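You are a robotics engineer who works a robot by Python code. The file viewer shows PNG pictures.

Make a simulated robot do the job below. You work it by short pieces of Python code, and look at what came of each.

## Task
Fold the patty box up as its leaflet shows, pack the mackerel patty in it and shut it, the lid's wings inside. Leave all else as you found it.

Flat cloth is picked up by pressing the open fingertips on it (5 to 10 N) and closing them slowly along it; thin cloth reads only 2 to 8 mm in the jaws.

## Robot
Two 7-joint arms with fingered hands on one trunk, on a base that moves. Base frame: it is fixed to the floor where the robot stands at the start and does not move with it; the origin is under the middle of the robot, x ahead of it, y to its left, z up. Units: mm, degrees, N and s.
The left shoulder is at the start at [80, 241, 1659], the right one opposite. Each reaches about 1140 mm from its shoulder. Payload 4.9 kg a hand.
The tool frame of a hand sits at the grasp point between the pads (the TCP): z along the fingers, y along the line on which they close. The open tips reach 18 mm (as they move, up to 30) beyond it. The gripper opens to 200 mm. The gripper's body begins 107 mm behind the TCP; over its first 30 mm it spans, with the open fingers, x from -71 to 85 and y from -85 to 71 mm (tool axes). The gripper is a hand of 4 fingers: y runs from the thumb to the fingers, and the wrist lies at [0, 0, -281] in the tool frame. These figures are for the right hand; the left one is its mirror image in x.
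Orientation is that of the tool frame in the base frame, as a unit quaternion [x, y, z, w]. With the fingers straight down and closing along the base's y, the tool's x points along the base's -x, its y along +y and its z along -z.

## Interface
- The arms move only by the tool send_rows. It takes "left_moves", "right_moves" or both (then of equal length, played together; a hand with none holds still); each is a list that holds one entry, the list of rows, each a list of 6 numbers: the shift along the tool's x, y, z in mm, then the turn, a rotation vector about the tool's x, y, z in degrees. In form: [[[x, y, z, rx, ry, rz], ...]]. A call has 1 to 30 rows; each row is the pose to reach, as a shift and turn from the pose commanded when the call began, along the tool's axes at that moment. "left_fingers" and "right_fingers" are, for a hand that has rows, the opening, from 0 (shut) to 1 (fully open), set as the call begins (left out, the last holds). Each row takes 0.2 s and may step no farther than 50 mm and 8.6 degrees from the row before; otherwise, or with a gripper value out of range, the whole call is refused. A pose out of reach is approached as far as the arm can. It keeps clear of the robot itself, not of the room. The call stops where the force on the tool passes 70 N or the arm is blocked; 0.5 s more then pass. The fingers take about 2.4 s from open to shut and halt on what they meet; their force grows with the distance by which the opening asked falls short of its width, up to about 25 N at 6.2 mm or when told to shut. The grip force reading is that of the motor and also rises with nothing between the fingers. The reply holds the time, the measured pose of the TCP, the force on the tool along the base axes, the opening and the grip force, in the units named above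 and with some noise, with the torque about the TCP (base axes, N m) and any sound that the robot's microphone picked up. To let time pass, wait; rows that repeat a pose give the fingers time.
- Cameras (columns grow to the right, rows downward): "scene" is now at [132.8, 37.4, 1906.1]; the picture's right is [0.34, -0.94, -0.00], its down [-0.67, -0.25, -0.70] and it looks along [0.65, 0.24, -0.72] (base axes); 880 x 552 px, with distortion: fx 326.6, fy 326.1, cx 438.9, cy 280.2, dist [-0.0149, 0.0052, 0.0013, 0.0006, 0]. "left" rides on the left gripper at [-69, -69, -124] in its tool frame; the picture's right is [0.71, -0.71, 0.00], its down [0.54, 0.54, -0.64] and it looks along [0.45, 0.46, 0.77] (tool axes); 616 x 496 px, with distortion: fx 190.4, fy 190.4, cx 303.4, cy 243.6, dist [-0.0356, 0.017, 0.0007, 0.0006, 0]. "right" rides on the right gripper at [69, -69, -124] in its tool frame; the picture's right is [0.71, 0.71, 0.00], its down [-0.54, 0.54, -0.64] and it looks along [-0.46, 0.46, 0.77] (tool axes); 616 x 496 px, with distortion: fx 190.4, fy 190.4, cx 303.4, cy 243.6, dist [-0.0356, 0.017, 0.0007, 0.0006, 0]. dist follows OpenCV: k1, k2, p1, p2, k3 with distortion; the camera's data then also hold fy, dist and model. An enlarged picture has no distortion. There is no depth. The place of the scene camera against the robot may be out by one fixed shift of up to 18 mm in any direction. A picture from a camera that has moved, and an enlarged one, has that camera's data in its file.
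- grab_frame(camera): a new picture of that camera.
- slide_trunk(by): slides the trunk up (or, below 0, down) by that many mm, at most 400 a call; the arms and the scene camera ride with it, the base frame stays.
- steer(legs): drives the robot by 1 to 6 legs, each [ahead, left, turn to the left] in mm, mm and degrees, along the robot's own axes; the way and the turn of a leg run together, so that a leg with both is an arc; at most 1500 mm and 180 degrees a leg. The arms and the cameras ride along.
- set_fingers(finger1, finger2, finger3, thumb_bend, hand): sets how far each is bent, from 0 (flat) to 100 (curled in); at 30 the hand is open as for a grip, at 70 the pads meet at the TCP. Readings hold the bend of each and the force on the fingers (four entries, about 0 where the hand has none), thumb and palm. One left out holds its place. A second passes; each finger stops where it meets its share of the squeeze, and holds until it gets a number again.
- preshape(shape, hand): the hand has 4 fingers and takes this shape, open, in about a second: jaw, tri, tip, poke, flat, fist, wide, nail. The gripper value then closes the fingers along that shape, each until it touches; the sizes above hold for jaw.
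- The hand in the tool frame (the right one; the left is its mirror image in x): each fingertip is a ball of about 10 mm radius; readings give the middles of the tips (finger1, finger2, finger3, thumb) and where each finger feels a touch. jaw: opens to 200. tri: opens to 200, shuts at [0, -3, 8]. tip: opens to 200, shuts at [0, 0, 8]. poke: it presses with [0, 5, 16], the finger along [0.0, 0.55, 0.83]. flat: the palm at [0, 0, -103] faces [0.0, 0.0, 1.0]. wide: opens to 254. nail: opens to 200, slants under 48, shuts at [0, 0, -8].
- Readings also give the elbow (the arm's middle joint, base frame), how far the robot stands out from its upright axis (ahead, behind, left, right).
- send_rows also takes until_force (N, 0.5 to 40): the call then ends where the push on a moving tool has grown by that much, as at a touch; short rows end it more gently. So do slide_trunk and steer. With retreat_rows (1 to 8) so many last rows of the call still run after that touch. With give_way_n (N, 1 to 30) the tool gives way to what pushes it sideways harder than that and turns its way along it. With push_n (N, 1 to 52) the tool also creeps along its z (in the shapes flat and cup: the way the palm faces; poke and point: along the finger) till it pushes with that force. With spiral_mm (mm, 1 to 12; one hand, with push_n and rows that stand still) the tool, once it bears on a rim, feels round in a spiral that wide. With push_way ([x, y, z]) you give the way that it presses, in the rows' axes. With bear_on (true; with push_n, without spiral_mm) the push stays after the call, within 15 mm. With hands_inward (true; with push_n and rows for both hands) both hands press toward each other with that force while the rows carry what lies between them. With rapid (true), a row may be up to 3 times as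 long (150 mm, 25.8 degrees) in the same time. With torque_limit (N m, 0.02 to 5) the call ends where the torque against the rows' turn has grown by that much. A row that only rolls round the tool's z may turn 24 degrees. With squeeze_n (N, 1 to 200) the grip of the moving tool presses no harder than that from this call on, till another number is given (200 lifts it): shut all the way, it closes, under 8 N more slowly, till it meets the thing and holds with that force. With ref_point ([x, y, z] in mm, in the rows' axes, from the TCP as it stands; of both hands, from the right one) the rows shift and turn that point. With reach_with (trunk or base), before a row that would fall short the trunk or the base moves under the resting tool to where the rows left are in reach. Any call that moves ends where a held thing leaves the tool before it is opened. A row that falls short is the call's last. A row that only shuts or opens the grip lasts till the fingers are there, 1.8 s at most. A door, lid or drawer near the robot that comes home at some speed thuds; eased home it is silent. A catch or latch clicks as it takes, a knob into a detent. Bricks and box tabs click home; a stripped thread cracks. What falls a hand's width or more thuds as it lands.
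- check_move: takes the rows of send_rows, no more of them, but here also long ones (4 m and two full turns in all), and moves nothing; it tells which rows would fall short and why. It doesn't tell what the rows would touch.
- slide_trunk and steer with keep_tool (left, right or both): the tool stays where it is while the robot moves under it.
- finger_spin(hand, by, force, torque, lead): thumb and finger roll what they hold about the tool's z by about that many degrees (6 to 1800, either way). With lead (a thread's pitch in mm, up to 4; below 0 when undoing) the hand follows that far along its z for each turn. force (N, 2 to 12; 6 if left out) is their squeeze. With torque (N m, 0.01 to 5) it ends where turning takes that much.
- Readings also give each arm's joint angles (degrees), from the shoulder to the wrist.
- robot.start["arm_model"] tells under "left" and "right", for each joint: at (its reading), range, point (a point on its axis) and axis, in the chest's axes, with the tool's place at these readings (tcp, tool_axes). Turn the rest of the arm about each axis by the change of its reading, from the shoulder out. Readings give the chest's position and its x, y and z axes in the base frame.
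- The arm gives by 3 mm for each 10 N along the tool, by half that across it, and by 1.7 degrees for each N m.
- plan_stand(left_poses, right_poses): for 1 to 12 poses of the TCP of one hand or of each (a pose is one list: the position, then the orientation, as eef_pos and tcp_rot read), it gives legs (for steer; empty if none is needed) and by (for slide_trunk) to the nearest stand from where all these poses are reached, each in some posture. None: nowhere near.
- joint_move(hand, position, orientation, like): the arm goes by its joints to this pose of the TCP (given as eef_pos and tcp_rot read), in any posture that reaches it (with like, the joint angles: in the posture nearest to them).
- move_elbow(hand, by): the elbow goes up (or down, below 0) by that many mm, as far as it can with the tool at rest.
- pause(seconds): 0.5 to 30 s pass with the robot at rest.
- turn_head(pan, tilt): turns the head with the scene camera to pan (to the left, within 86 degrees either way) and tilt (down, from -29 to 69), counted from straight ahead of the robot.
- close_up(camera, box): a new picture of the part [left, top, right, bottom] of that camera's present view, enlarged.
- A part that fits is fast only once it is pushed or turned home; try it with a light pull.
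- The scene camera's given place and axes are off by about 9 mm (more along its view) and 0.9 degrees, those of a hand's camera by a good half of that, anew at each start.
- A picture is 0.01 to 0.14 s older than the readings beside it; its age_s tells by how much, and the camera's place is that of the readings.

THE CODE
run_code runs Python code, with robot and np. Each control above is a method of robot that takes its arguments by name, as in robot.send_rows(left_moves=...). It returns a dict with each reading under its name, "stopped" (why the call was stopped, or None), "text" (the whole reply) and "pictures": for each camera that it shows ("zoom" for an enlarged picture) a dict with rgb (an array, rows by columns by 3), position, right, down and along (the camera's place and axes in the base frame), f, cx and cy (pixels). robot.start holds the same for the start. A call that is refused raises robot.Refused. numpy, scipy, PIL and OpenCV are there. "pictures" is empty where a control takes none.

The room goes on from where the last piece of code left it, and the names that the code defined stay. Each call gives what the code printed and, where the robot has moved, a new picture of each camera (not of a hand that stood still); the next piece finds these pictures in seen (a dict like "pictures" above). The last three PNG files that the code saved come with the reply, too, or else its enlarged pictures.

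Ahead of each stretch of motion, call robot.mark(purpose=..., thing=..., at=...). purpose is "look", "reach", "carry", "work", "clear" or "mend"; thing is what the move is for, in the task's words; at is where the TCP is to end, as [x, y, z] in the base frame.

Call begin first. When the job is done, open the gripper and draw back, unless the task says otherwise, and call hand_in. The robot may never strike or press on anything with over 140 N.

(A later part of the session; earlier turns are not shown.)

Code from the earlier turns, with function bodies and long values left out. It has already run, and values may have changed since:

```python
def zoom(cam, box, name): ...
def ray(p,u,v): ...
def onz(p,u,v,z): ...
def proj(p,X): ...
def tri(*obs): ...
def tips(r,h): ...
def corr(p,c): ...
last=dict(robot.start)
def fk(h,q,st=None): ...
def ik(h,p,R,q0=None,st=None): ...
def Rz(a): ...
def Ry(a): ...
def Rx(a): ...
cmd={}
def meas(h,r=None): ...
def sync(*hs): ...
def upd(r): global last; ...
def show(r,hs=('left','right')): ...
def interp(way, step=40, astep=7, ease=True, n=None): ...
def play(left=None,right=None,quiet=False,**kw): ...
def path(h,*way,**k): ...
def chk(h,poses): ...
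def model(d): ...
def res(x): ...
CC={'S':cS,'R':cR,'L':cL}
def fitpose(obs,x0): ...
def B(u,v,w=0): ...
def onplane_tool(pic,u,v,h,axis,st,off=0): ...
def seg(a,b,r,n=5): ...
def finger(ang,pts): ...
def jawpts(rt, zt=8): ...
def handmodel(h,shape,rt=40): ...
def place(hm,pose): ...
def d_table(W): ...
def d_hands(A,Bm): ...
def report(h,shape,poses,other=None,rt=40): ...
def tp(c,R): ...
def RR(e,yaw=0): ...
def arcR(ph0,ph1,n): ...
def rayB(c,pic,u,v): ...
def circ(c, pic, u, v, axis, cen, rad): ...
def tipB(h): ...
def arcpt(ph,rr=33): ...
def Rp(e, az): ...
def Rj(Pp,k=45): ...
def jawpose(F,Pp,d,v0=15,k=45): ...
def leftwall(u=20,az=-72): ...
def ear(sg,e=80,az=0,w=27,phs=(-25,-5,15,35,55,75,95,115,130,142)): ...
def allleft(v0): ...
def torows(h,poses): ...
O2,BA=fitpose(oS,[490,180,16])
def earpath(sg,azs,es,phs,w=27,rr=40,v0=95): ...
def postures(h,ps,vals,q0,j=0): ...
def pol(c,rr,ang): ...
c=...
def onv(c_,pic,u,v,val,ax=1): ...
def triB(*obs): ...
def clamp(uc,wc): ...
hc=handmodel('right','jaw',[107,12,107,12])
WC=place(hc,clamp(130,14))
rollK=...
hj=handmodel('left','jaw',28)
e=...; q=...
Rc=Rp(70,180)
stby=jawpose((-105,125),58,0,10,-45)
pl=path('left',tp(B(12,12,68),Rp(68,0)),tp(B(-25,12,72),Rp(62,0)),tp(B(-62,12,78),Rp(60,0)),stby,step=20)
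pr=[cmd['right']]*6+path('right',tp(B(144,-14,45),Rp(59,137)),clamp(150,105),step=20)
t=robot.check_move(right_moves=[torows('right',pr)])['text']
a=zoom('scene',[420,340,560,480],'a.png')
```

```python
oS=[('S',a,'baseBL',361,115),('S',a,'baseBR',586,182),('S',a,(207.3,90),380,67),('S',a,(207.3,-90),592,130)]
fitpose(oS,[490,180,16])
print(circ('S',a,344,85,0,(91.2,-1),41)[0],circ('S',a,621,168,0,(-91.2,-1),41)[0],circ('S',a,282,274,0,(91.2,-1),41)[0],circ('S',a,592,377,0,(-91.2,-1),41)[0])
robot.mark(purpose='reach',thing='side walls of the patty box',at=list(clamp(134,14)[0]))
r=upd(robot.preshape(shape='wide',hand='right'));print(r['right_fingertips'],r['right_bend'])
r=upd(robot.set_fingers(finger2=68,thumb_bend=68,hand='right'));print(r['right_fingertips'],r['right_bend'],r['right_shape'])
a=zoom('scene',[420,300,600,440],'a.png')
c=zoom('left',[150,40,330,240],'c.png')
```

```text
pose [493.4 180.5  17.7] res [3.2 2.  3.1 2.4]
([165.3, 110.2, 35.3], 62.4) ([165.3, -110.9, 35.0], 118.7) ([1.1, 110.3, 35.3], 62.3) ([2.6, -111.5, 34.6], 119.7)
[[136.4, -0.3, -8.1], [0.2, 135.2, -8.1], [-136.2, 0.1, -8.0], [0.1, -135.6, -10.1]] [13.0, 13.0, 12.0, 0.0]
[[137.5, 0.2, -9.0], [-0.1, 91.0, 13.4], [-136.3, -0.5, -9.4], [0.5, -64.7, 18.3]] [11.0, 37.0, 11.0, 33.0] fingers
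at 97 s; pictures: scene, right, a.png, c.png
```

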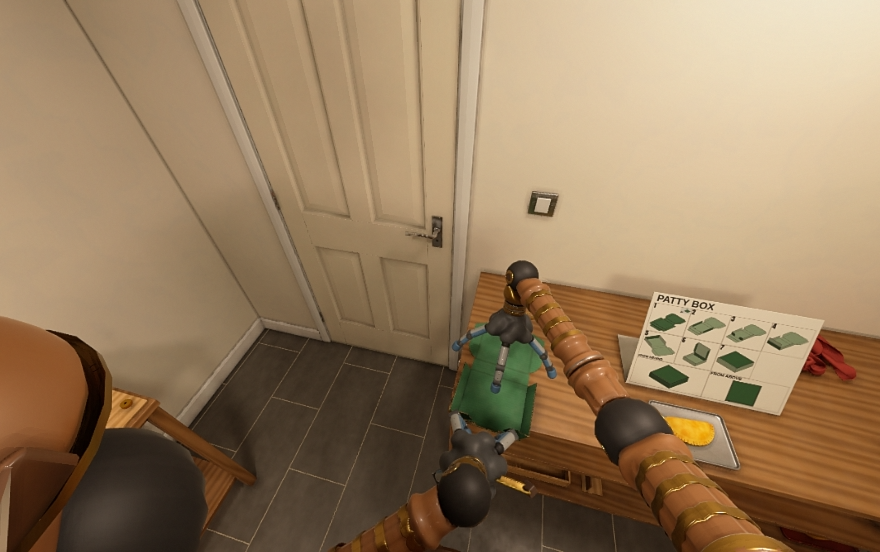

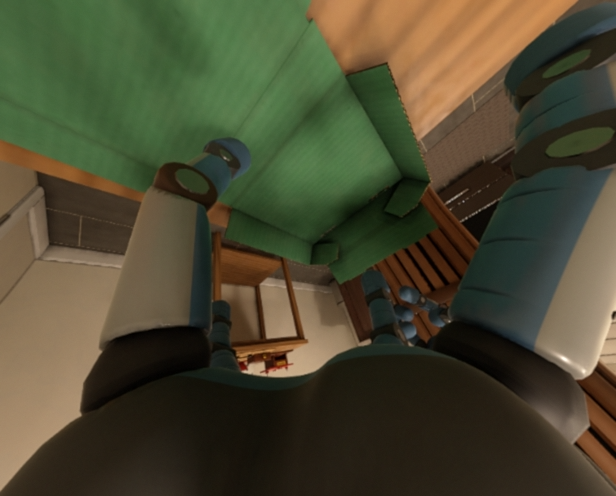

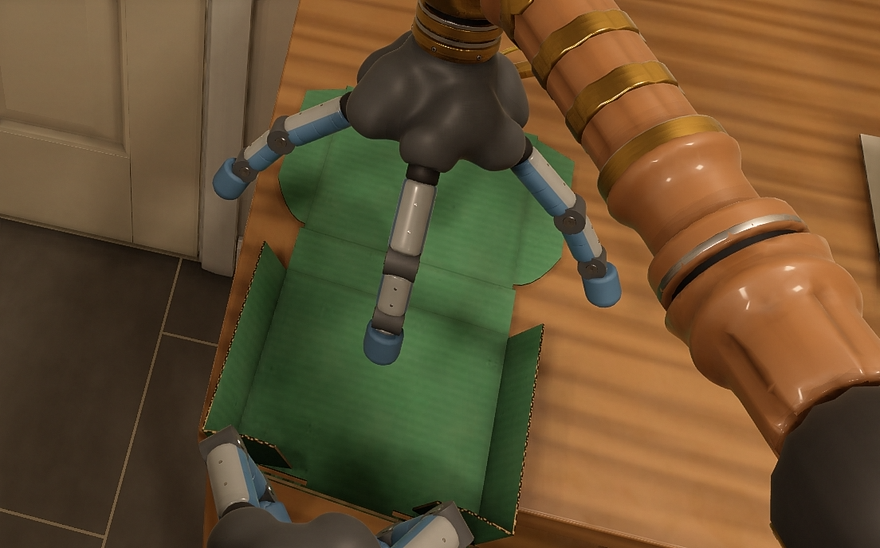

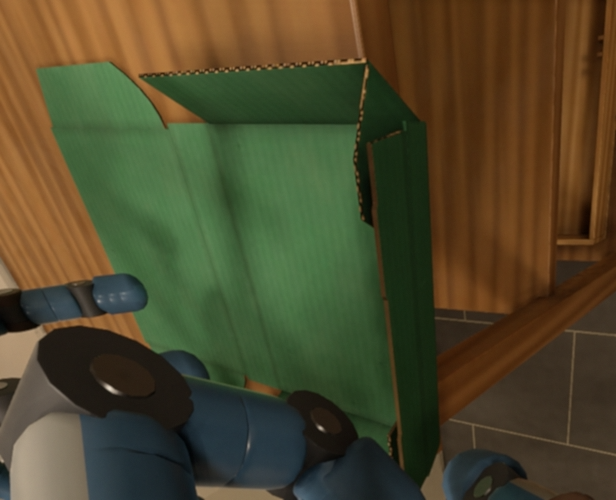

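```python
r=upd(robot.preshape(shape='jaw',hand='left'));print(r['right_fingertips'],r['right_bend'],r['right_shape']);print(r['left_fingertips'],r['left_bend'])
a=zoom('scene',[420,300,600,440],'a.png')
```

```text
[[137.5, 0.2, -9.0], [0.1, 58.1, 15.4], [-136.3, -0.5, -9.4], [-1.0, -15.4, 8.5]] [11.0, 49.0, 11.0, 68.0] fingers
[[-107.7, 0.2, 7.2], [0.0, 106.8, 8.7], [106.8, 0.4, 9.2], [-0.2, -104.7, 10.3]] [31.0, 31.0, 31.0, 32.0]
at 98 s; pictures: scene, right, left, a.png
```

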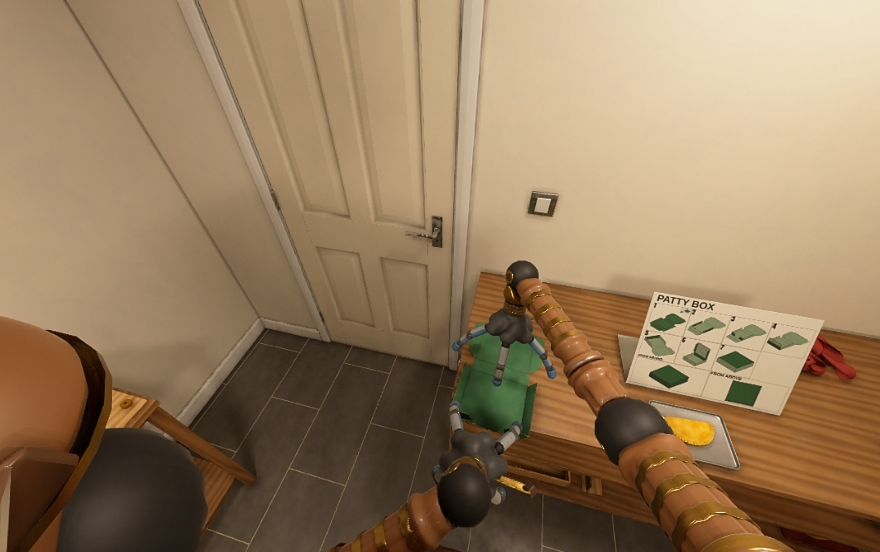

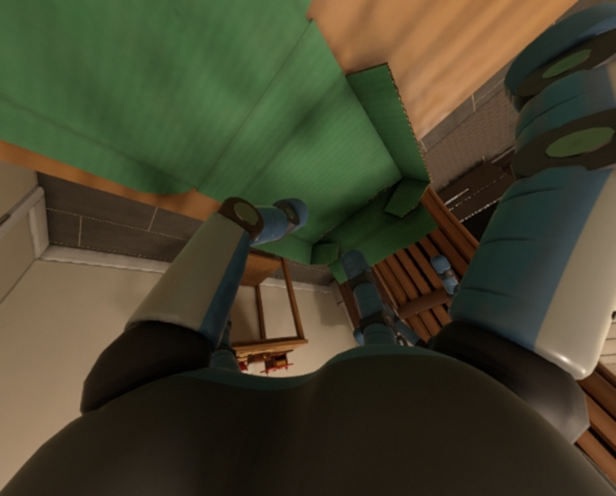

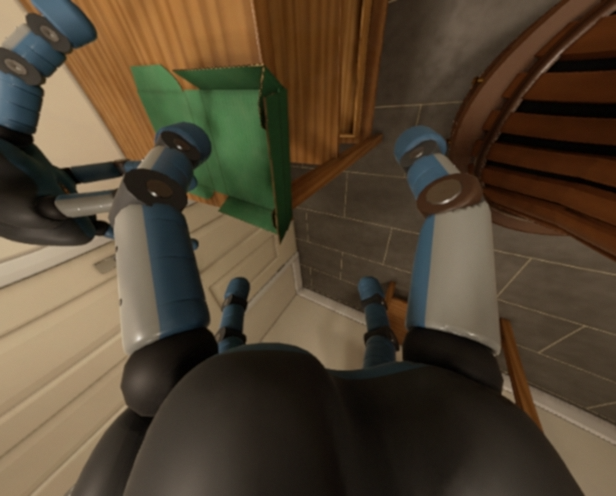

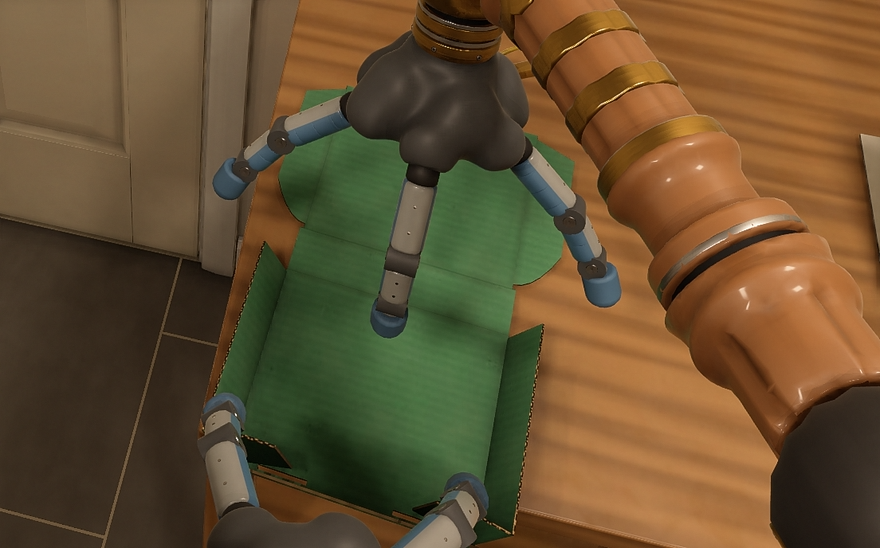

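```python
pr=path('right',clamp(136,45),clamp(132,21),step=14)
pl=path('left',jawpose((-85,85),56,20,10,-45),jawpose((-58,66),55,20,10,-45),step=9)
pl=[cmd['left']]*3+pl
print(len(pl),len(pr))
t=robot.check_move(left_moves=[torows('left',pl)])['text'];print(t)
r=play(left=pl,right=pr,left_fingers=0.183)
print(r['right_fingertips'],r['right_bend'],r['left_fingertips'])
p,R=cmd['right'];dn=(R.T@[0,0,-1]).tolist()
if r['right_bend'][1]>62:
    r=play(right=[(p+[0,0,-4],R)]+[(p+[0,0,-6],R)]*4,push_n=18,push_way=dn,bear_on=True)
    print(r['right_fingertips'],r['right_bend'])
a=zoom('scene',[420,320,580,460],'a.png')
b=zoom('right',[150,50,550,350],'b.png')
```

```text
14 8
every row is in reach
left fingertips at the last pose, as now bent (base frame): [[501.0, 110.0, 942.0], [454.0, 258.0, 942.0], [333.0, 220.0, 853.0], [380.0, 73.0, 852.0]]
t 101.7 stopped: None
left [412.6, 163.0, 903.6] F [0.1, -0.4, -0.1] M [0.0, 0.02, -0.02] gap 38.7 ff [0.0, 0.0, 0.1, 0.1, 0.0, 0.0]
right [615.6, 219.5, 865.8] F [0.6, 0.4, 1.0] M [0.02, -0.07, 0.0] gap 124.8 ff [0.1, 0.0, 0.0, 0.0, 1.0, 0.1]
  >> right_touch: [-, -, -, [-4.8, -16.2, 19.0]]
[[137.5, 0.2, -9.0], [-0.1, 15.1, 7.9], [-136.3, -0.5, -9.4], [0.7, -14.8, 7.9]] [11.0, 68.0, 11.0, 68.0] [[-24.4, -0.4, 6.6], [-0.6, 23.8, 7.2], [25.3, -0.7, 6.5], [-0.3, -27.8, 7.2]]
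t 103.2 stopped: None
left [412.3, 162.7, 903.6] F [-0.2, 0.6, 0.1] M [-0.01, 0.0, 0.0] gap 35.3 ff [0.0, 0.1, 0.1, 0.0, 0.1, 0.0]
right [619.0, 222.2, 860.3] F [1.3, -4.2, 21.0] M [0.01, -0.07, 0.0] gap 124.0 ff [0.0, 0.0, 0.0, 0.1, 20.5, 0.1]
  >> right_touch: [-, -, -, [-2.1, -10.3, 17.1]]
[[137.5, 0.2, -9.0], [-0.1, 15.1, 7.9], [-136.3, -0.5, -9.4], [0.6, -10.0, 5.0]] [11.0, 68.0, 11.0, 68.0]
at 103 s; pictures: scene, right, left, a.png, b.png
```

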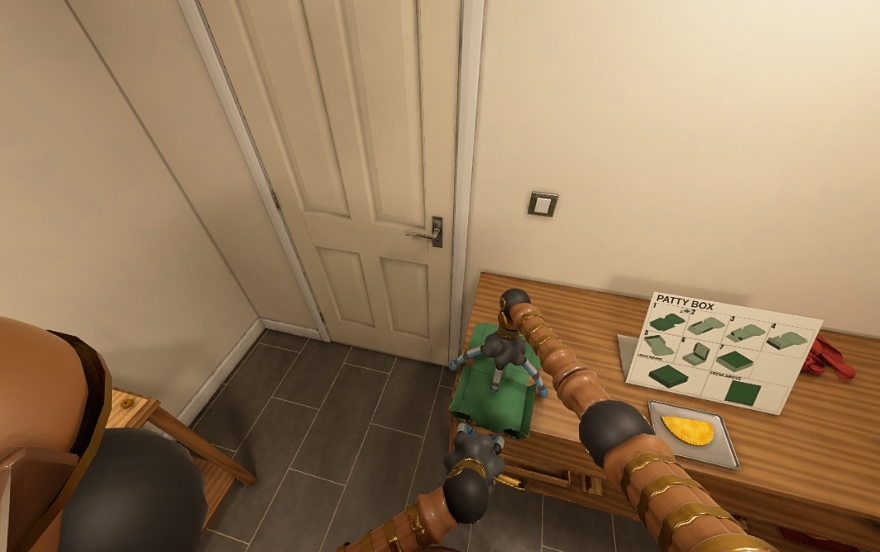

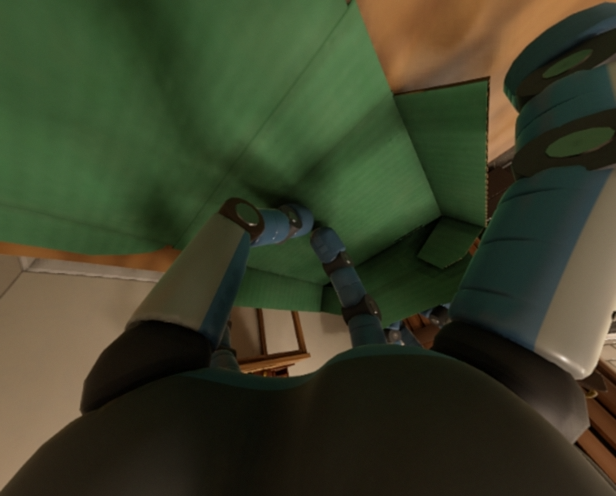

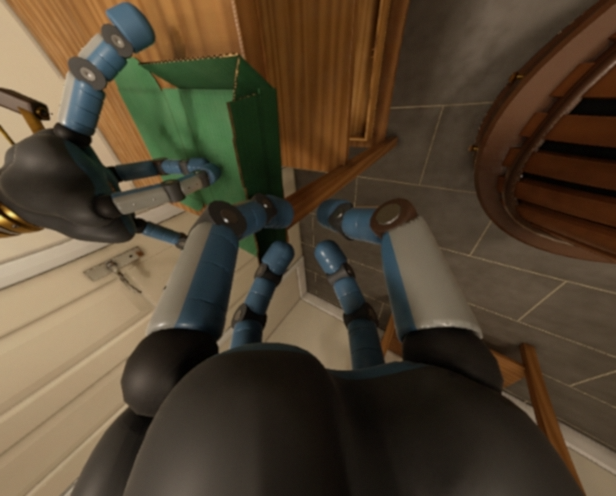

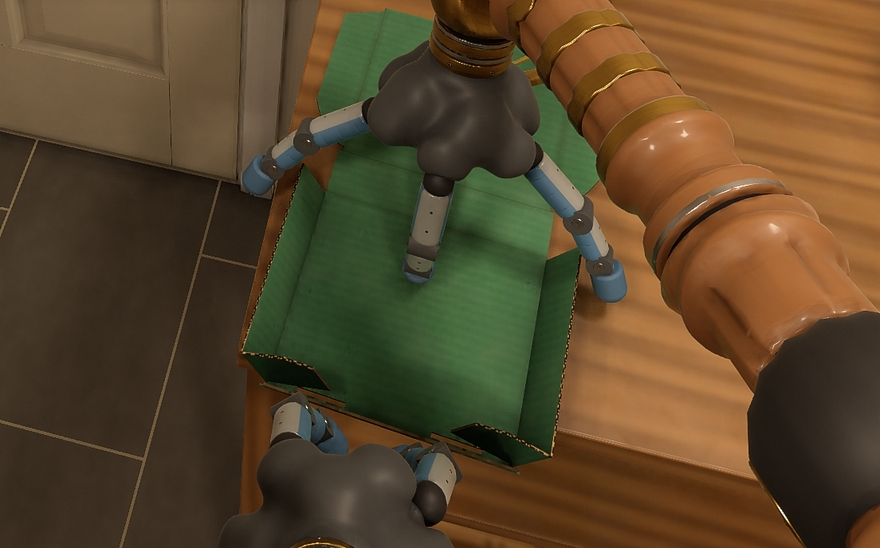

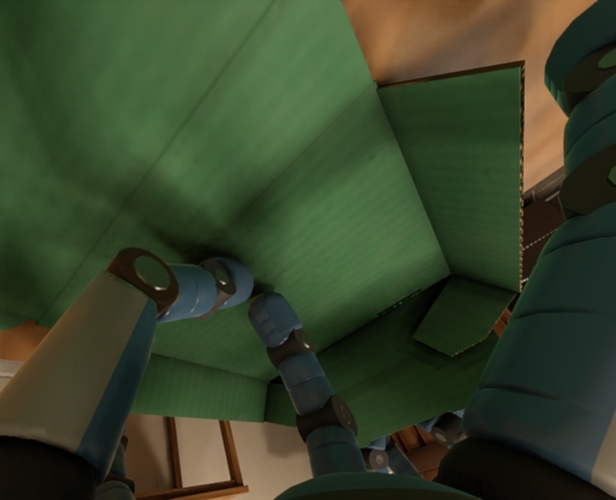

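```python
robot.mark(purpose='work',thing='side walls of the patty box',at=list(meas('right')[0]))
r=upd(robot.set_fingers(finger1=30.5,finger3=32,hand='right'));show(r);print(r['right_fingertips'],r['right_bend'])
a=zoom('scene',[420,320,580,460],'a.png')
b=zoom('right',[150,50,550,350],'b.png')
c=zoom('left',[130,30,350,290],'c.png')
```

```text
t 104.5 stopped: None
left [411.3, 163.0, 904.4] F [0.2, 0.8, -0.1] M [0.0, 0.0, -0.03] gap 35.3 ff [0.1, 0.0, 0.0, 0.0, 0.0, 0.0]
right [618.7, 222.4, 862.5] F [-2.1, -4.2, 24.1] M [-0.02, -0.06, -0.01] gap 93.4 ff [3.6, 0.0, 1.7, 0.1, 21.3, 0.0]
  >> right_touch: [[95.1, -1.0, -20.9], -, [-87.7, 0.7, 9.9], [-2.9, -12.5, 17.3]]
[[108.2, -0.6, 8.7], [-0.1, 15.1, 7.9], [-97.1, 1.0, 10.1], [-0.8, -12.5, 5.8]] [31.0, 68.0, 35.0, 68.0]
at 105 s; pictures: scene, right, a.png, b.png, c.png
```

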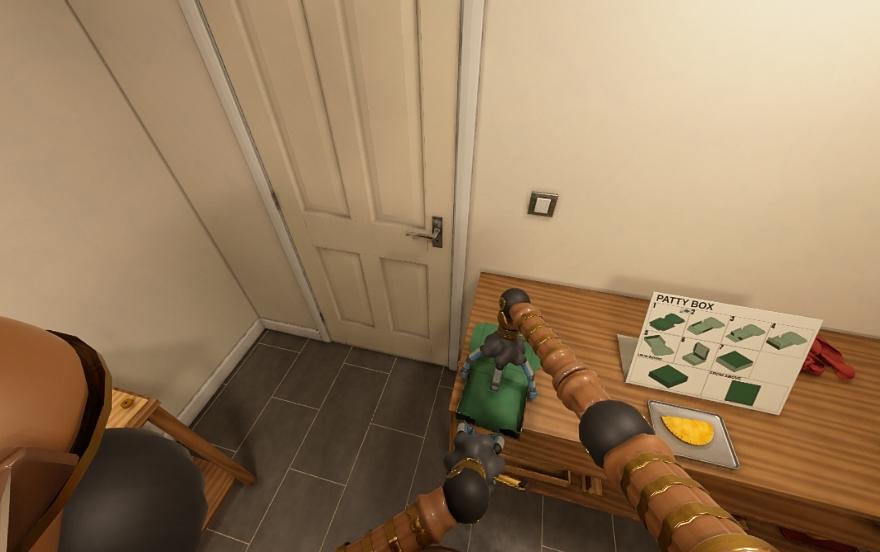

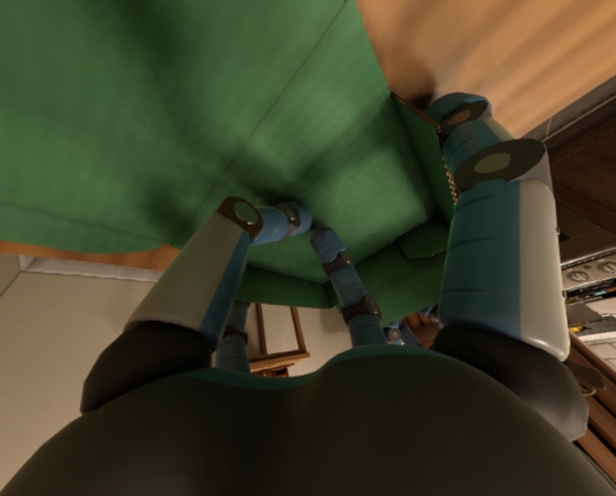

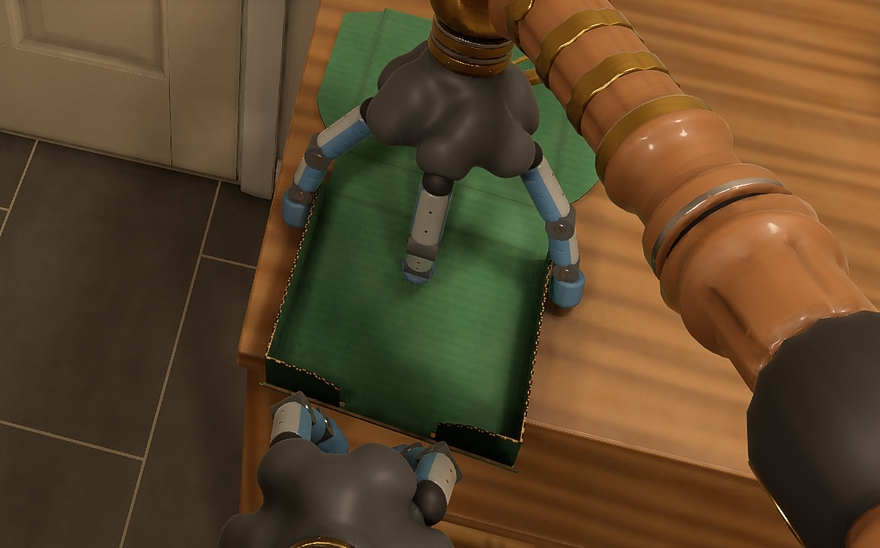

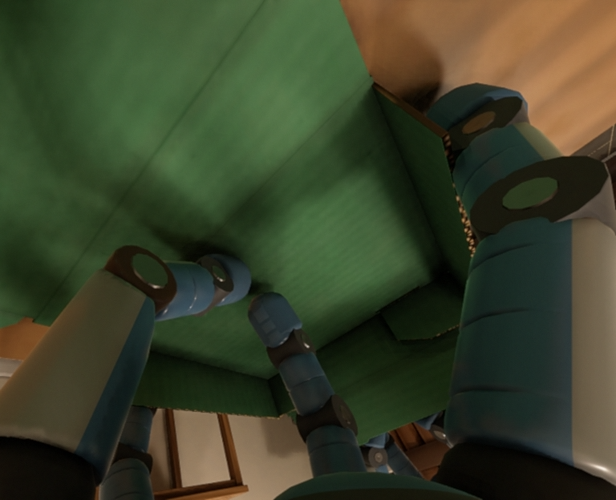

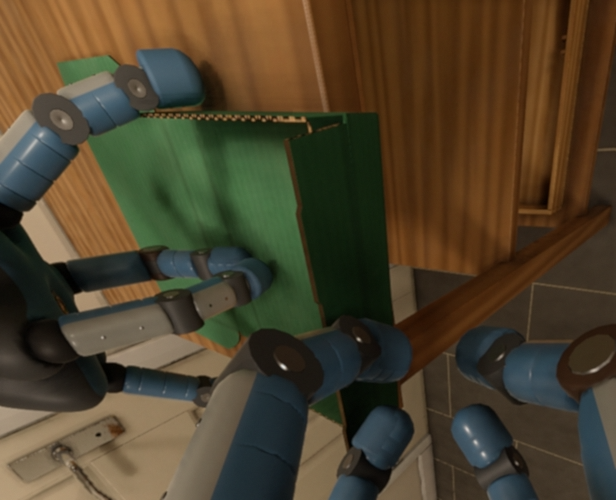

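```python
print(circ('S',a,266,357,0,(91.2,-1),41)[0],circ('S',a,521,441,0,(-91.2,-1),41)[0],circ('S',a,549,262,0,(-91.2,-1),41)[0])
print('inner free corner R', triB(('S',a,514,467),('L',c,287,140)))
print('ear hinge R', triB(('S',a,521,441),('L',c,309,122)))
print(last['left_fingertips'])
```

```text
([0.1, 92.7, 40.0], 87.9) ([1.4, -89.3, 40.0], 87.3) ([140.1, -88.7, 39.9], 86.6)
inner free corner R (array([-28.3, -85.2,  67.4]), array([0.6, 0.6]))
ear hinge R (array([  6.7, -89.9,  27.4]), array([0.7, 0.7]))
[[-27.8, -0.2, 8.4], [0.2, 28.4, 8.3], [26.9, 0.2, 7.8], [-0.4, -27.1, 8.6]]
at 105 s; pictures: none, as the robot has not moved
```

```python
def JP(F,Pp,d=19.6): return jawpose(F,Pp,d,8,-45)
def FN():
    T=tips(last,'left');T=(T-O2)@Rz(BA);print('left tips (box)',T.round(1).tolist())
pl=path('left',JP((-35,67),55),JP((-12,70),55),JP((5,71),55),JP((12,69),55),step=9)
robot.mark(purpose='work',thing='front wall of the patty box',at=list(pl[-1][0]))
r=play(left=pl);FN();print(r['right_fingertips'])
a=zoom('scene',[420,320,580,460],'a.png')
b=zoom('right',[250,150,500,350],'b.png')
c=zoom('left',[180,30,420,290],'c.png')
```

```text
t 105.6 stopped: stopped in row 3 (right hand): the held thing left the tool; the commanded pose is now the measured one
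left [417.1, 164.5, 905.6] F [0.3, -0.4, -0.1] M [0.01, -0.02, 0.02] gap 35.1 ff [0.0, 0.0, 0.0, 0.0, 0.0, 0.0]
right [621.2, 223.5, 866.4] F [-4.3, -3.4, 13.9] M [0.03, 0.02, 0.02] gap 96.5 ff [0.4, 0.0, 0.6, 0.0, 12.5, 0.0]
  >> right_touch: [[96.7, -0.8, -17.9], -, [-93.5, -0.8, -18.9], [-2.9, -16.6, 18.9]]
left tips (box) [[-54.0, -10.8, 66.7], [-53.7, 29.2, 67.1], [-85.7, 28.2, 45.2], [-85.3, -10.4, 44.4]]
[[111.6, 0.2, 7.6], [-0.1, 15.1, 7.9], [-102.8, -0.3, 9.5], [0.3, -15.1, 8.3]]
at 106 s; pictures: scene, right, left, a.png, b.png, c.png
```

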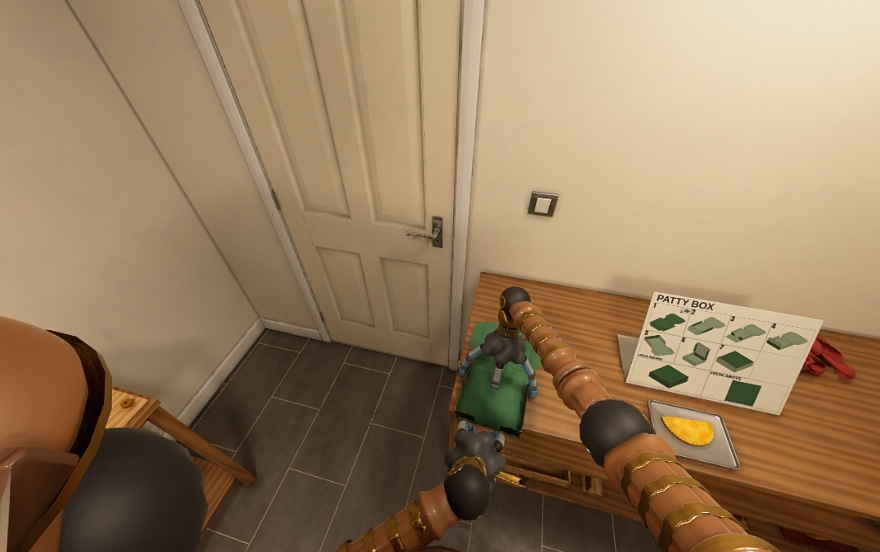

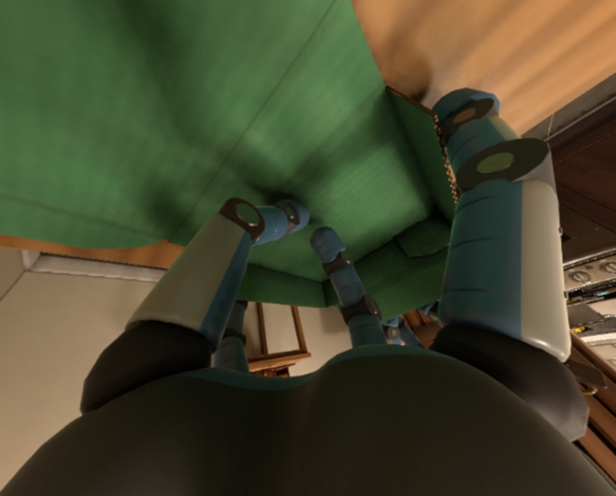

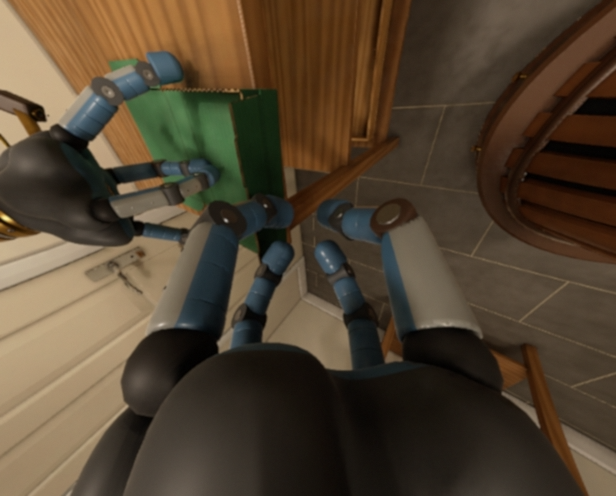

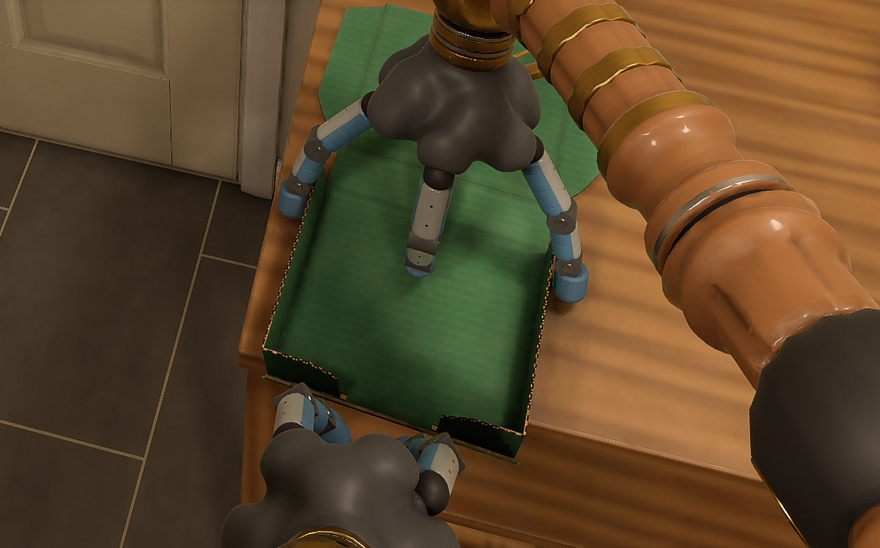

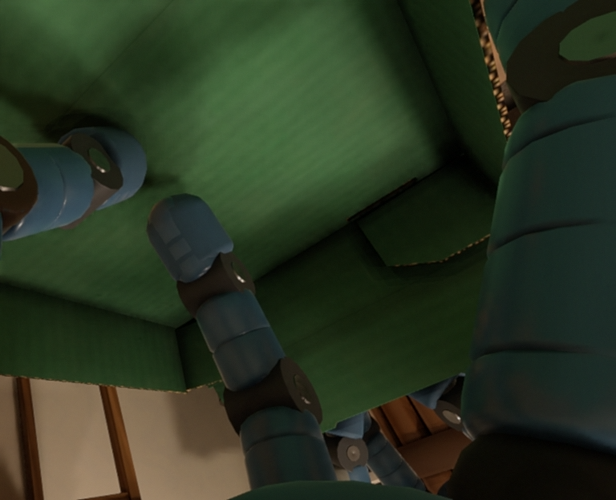

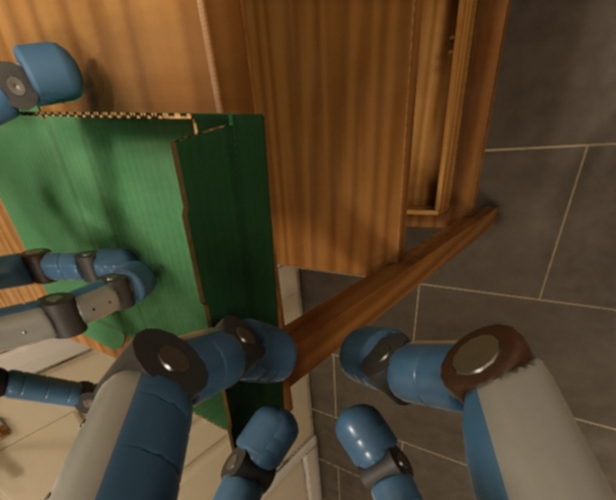

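```python
oS=[('S',a,'lidFL',385,5),('S',a,(207.3+3,-90),565,213)]
oS=[('S',a,'lidFL',385,5),('S',a,'baseFL',277,367)]
sync('right')
r=upd(robot.set_fingers(finger1=32.3,finger3=33.3,hand='right'));show(r,('right',));print(r['right_fingertips'],r['right_bend'])
sync('right');p,R=cmd['right'];dn=(R.T@[0,0,-1]).tolist()
r=play(right=[(p,R)]*4,push_n=18,push_way=dn,bear_on=True);print(r['right_fingertips'],r['right_bend'])
a=zoom('scene',[430,370,550,460],'a.png')
a1=zoom('scene',[420,310,580,430],'b.png')
c=zoom('left',[130,30,350,290],'c.png')
```

```text
t 106.9 stopped: None
right [622.2, 223.3, 863.7] F [0.8, -2.1, 8.0] M [-0.19, -0.06, 0.15] gap 89.9 ff [4.6, 0.0, 0.6, 0.1, 5.1, 0.0]
  >> right_touch: [[93.7, -1.6, -19.5], -, [-94.5, -1.4, -20.5], [-3.9, -16.1, 17.8]]
[[104.1, 0.0, 9.0], [-0.1, 15.1, 7.9], [-103.0, -0.2, 8.2], [-0.3, -14.6, 5.9]] [32.0, 68.0, 33.0, 66.0]
t 108.2 stopped: None
left [417.2, 164.3, 905.1] F [0.4, 0.1, 0.5] M [-0.01, 0.02, -0.02] gap 35.1 ff [0.0, 0.1, 0.0, 0.0, 0.0, 0.0]
right [622.6, 223.6, 858.0] F [-0.9, -2.4, 10.9] M [0.31, 0.14, 0.04] gap 92.1 ff [2.0, 0.0, 4.2, 0.1, 6.6, 0.0]
  >> right_touch: [[95.2, -0.6, -27.3], -, [-109.1, -5.4, 17.8], [0.1, -7.1, 13.7]]
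[[106.6, 0.7, 8.2], [-0.1, 15.1, 7.9], [-103.0, -0.2, 8.2], [0.1, -8.5, 2.8]] [31.0, 68.0, 33.0, 68.0]
at 108 s; pictures: scene, right, a.png, b.png, c.png
```

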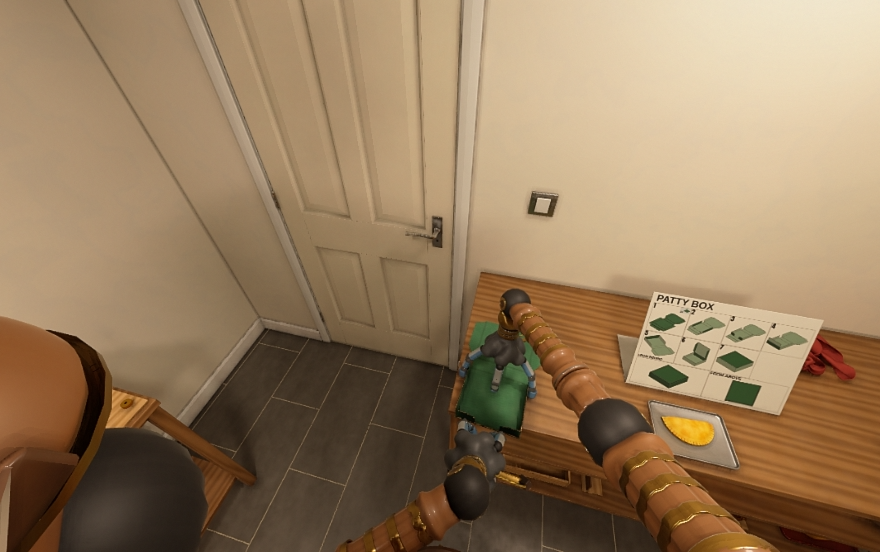

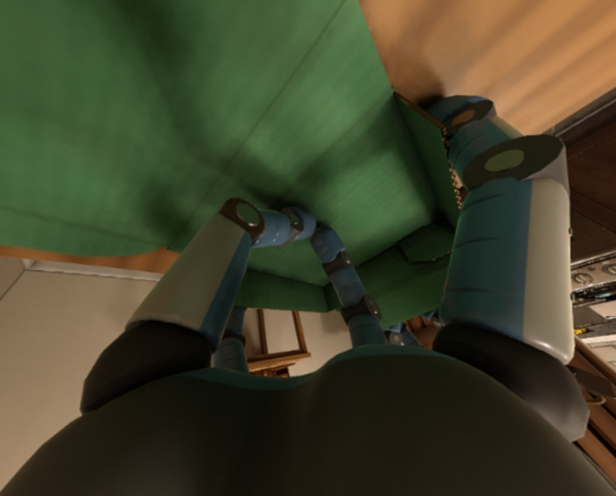

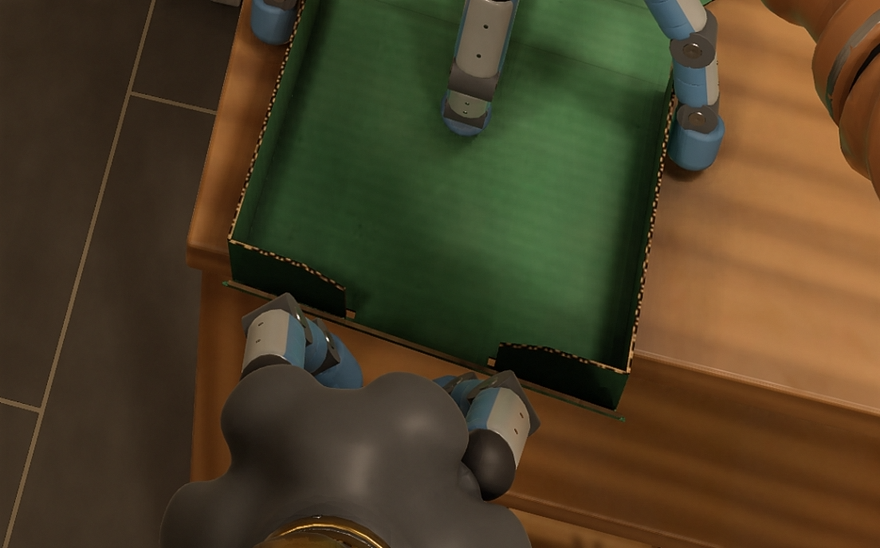

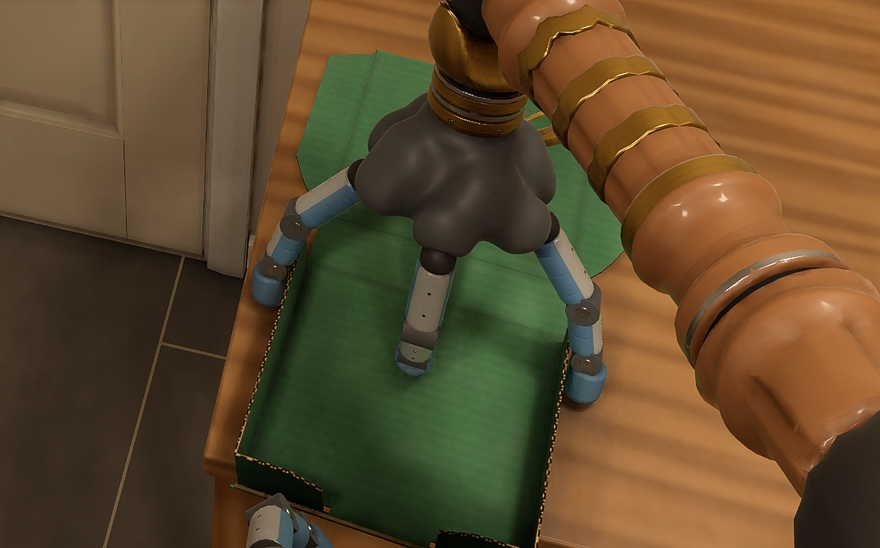

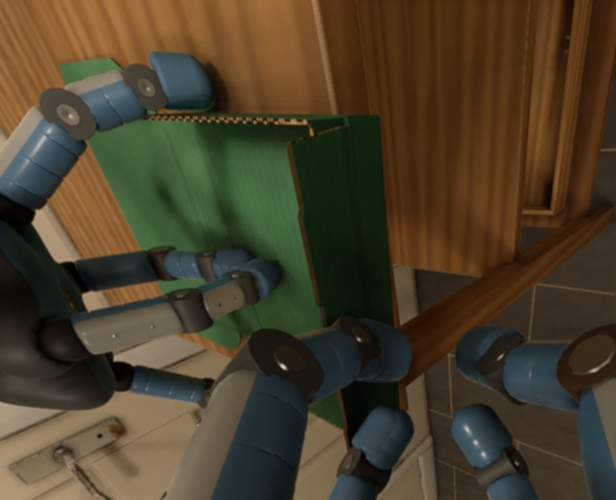

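```python
oS=[('S',a1,'lidFL',377,50),('S',a,(4.9,32),355,312),('S',a,(4.9,-32),490,358),('S',a,(0,-92.5,-1),616,408),('S',a1,(352,121),329,55)]
fitpose(oS,[490,180,16])
O2,BA=fitpose(oS[:4],[490,180,16])
print(circ('S',a,229,239,0,(91.2,-1),41)[0],circ('S',a,628,372,0,(-91.2,-1),41)[0])
pl=path('left',JP((-35,67),55),JP((-12,70),55),JP((5,71),55),JP((12,69),55),step=9)
r=play(left=pl);FN();print(r['right_fingertips'])
a=zoom('scene',[420,320,580,460],'a.png')
b=zoom('right',[250,150,500,350],'b.png')
c=zoom('left',[180,30,420,290],'c.png')
```

```text
pose [495.5 181.1  17.8] res [0.7 0.6 0.9 1.6 0.8]
pose [495.4 180.9  17.8] res [0.3 0.4 0.7 1.9]
([1.2, 94.5, 39.9], 85.4) ([1.5, -89.6, 40.0], 87.8)
t 109.7 stopped: stopped in row 5 (right hand): the held thing left the tool; the commanded pose is now the measured one
left [437.9, 170.5, 905.8] F [0.3, -0.3, 0.6] M [0.01, -0.01, 0.01] gap 35.4 ff [0.0, 0.4, 0.1, 0.1, 0.0, 0.0]
right [622.1, 224.2, 859.9] F [-0.9, -3.5, 21.8] M [0.01, 0.06, 0.19] gap 91.0 ff [3.3, 0.0, 0.7, 0.0, 19.8, 0.0]
  >> left_touch: [-, [-4.8, 51.9, -0.1], -, -]
  >> right_touch: [[94.0, -0.7, -24.3], -, [-93.4, -2.0, -24.7], [-1.9, -7.7, 16.0]]
left tips (box) [[-37.2, -12.3, 66.9], [-36.8, 27.7, 67.3], [-68.8, 26.8, 45.4], [-68.4, -11.8, 44.6]]
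[[106.8, 1.1, 8.1], [-0.1, 15.1, 7.9], [-104.1, -0.3, 9.2], [0.0, -10.0, 5.2]]
at 110 s; pictures: scene, left, a.png, b.png, c.png
```

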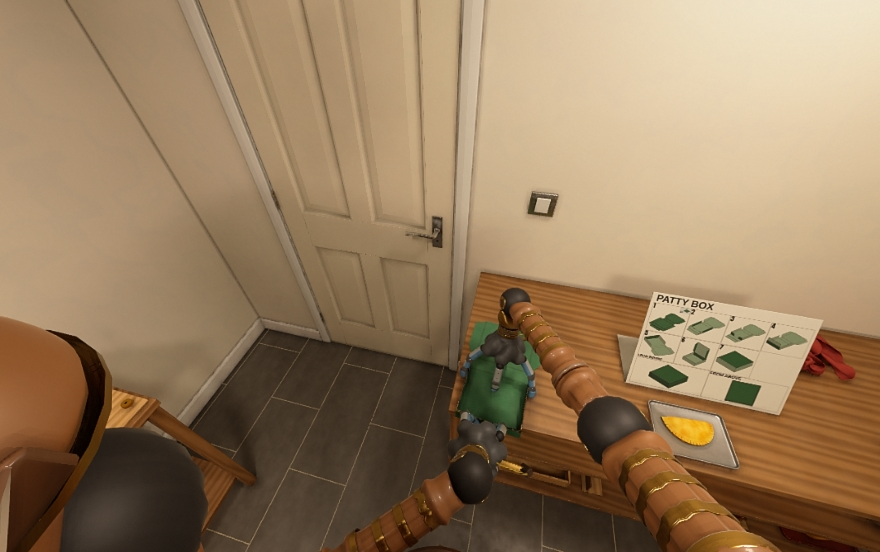

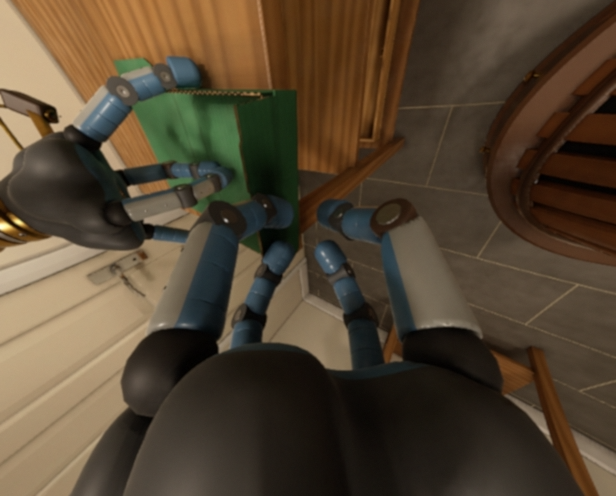

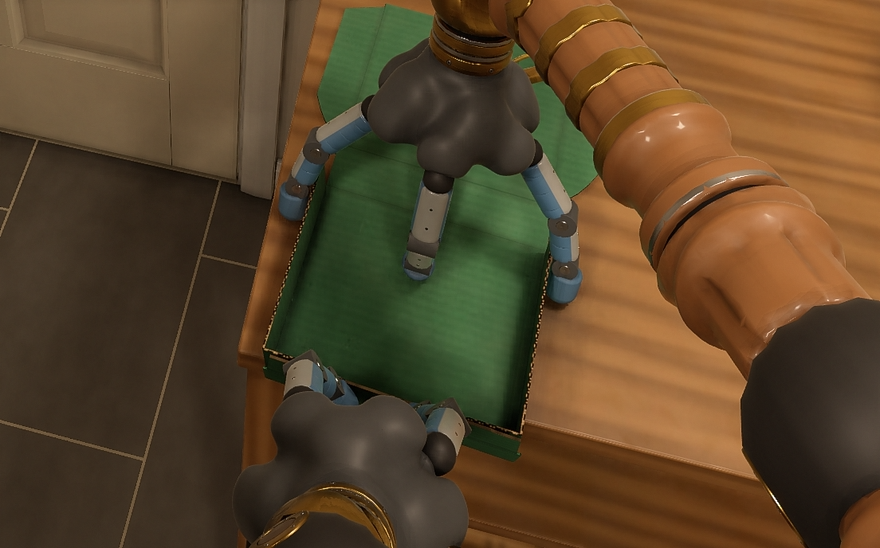

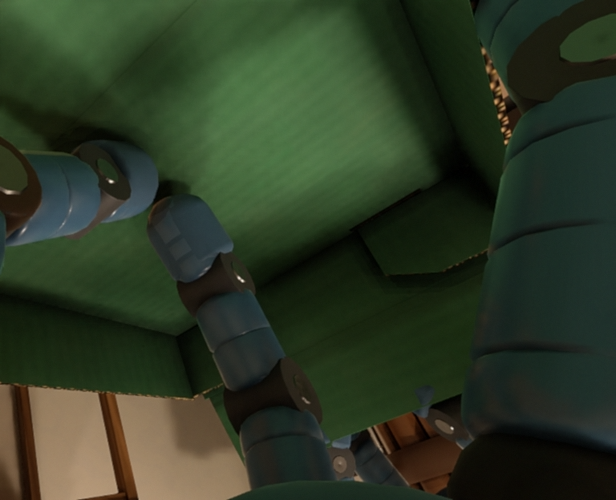

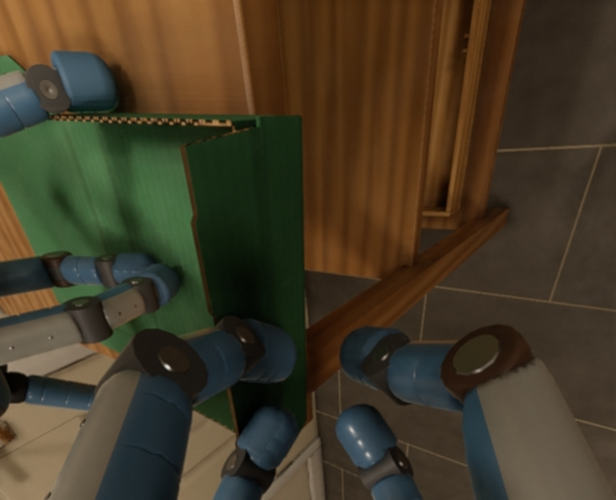

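```python
pl=path('left',JP((-12,70),55),JP((5,71),55),JP((12,69),55),step=9)
r=play(left=pl);FN();print(r['right_fingertips'])
a=zoom('scene',[420,320,580,460],'a.png')
b=zoom('right',[250,150,500,350],'b.png')
c=zoom('left',[180,30,420,290],'c.png')
```

```text
t 112.1 stopped: None
left [484.9, 188.5, 904.0] F [-2.1, -0.3, 1.7] M [0.01, -0.04, 0.0] gap 36.0 ff [0.9, 1.2, 0.1, 0.1, 0.0, 0.0]
right [625.6, 224.2, 859.9] F [3.1, -1.9, 17.7] M [0.07, -0.06, -0.04] gap 89.7 ff [1.4, 0.1, 0.0, 0.0, 18.5, 0.0]
  >> left_touch: [[-26.0, 4.8, 19.6], [-4.9, 25.9, 19.0], -, -]
  >> right_touch: [[93.9, 0.7, -23.0], -, -, [-2.6, -6.7, 17.6]]
left tips (box) [[13.1, -9.5, 65.1], [14.1, 29.6, 66.6], [-18.6, 29.6, 43.6], [-18.2, -9.0, 42.8]]
[[103.8, 1.7, 8.7], [-0.1, 15.1, 7.9], [-105.1, 1.1, 7.4], [-0.2, -6.9, 5.0]]
at 112 s; pictures: scene, left, a.png, b.png, c.png
```

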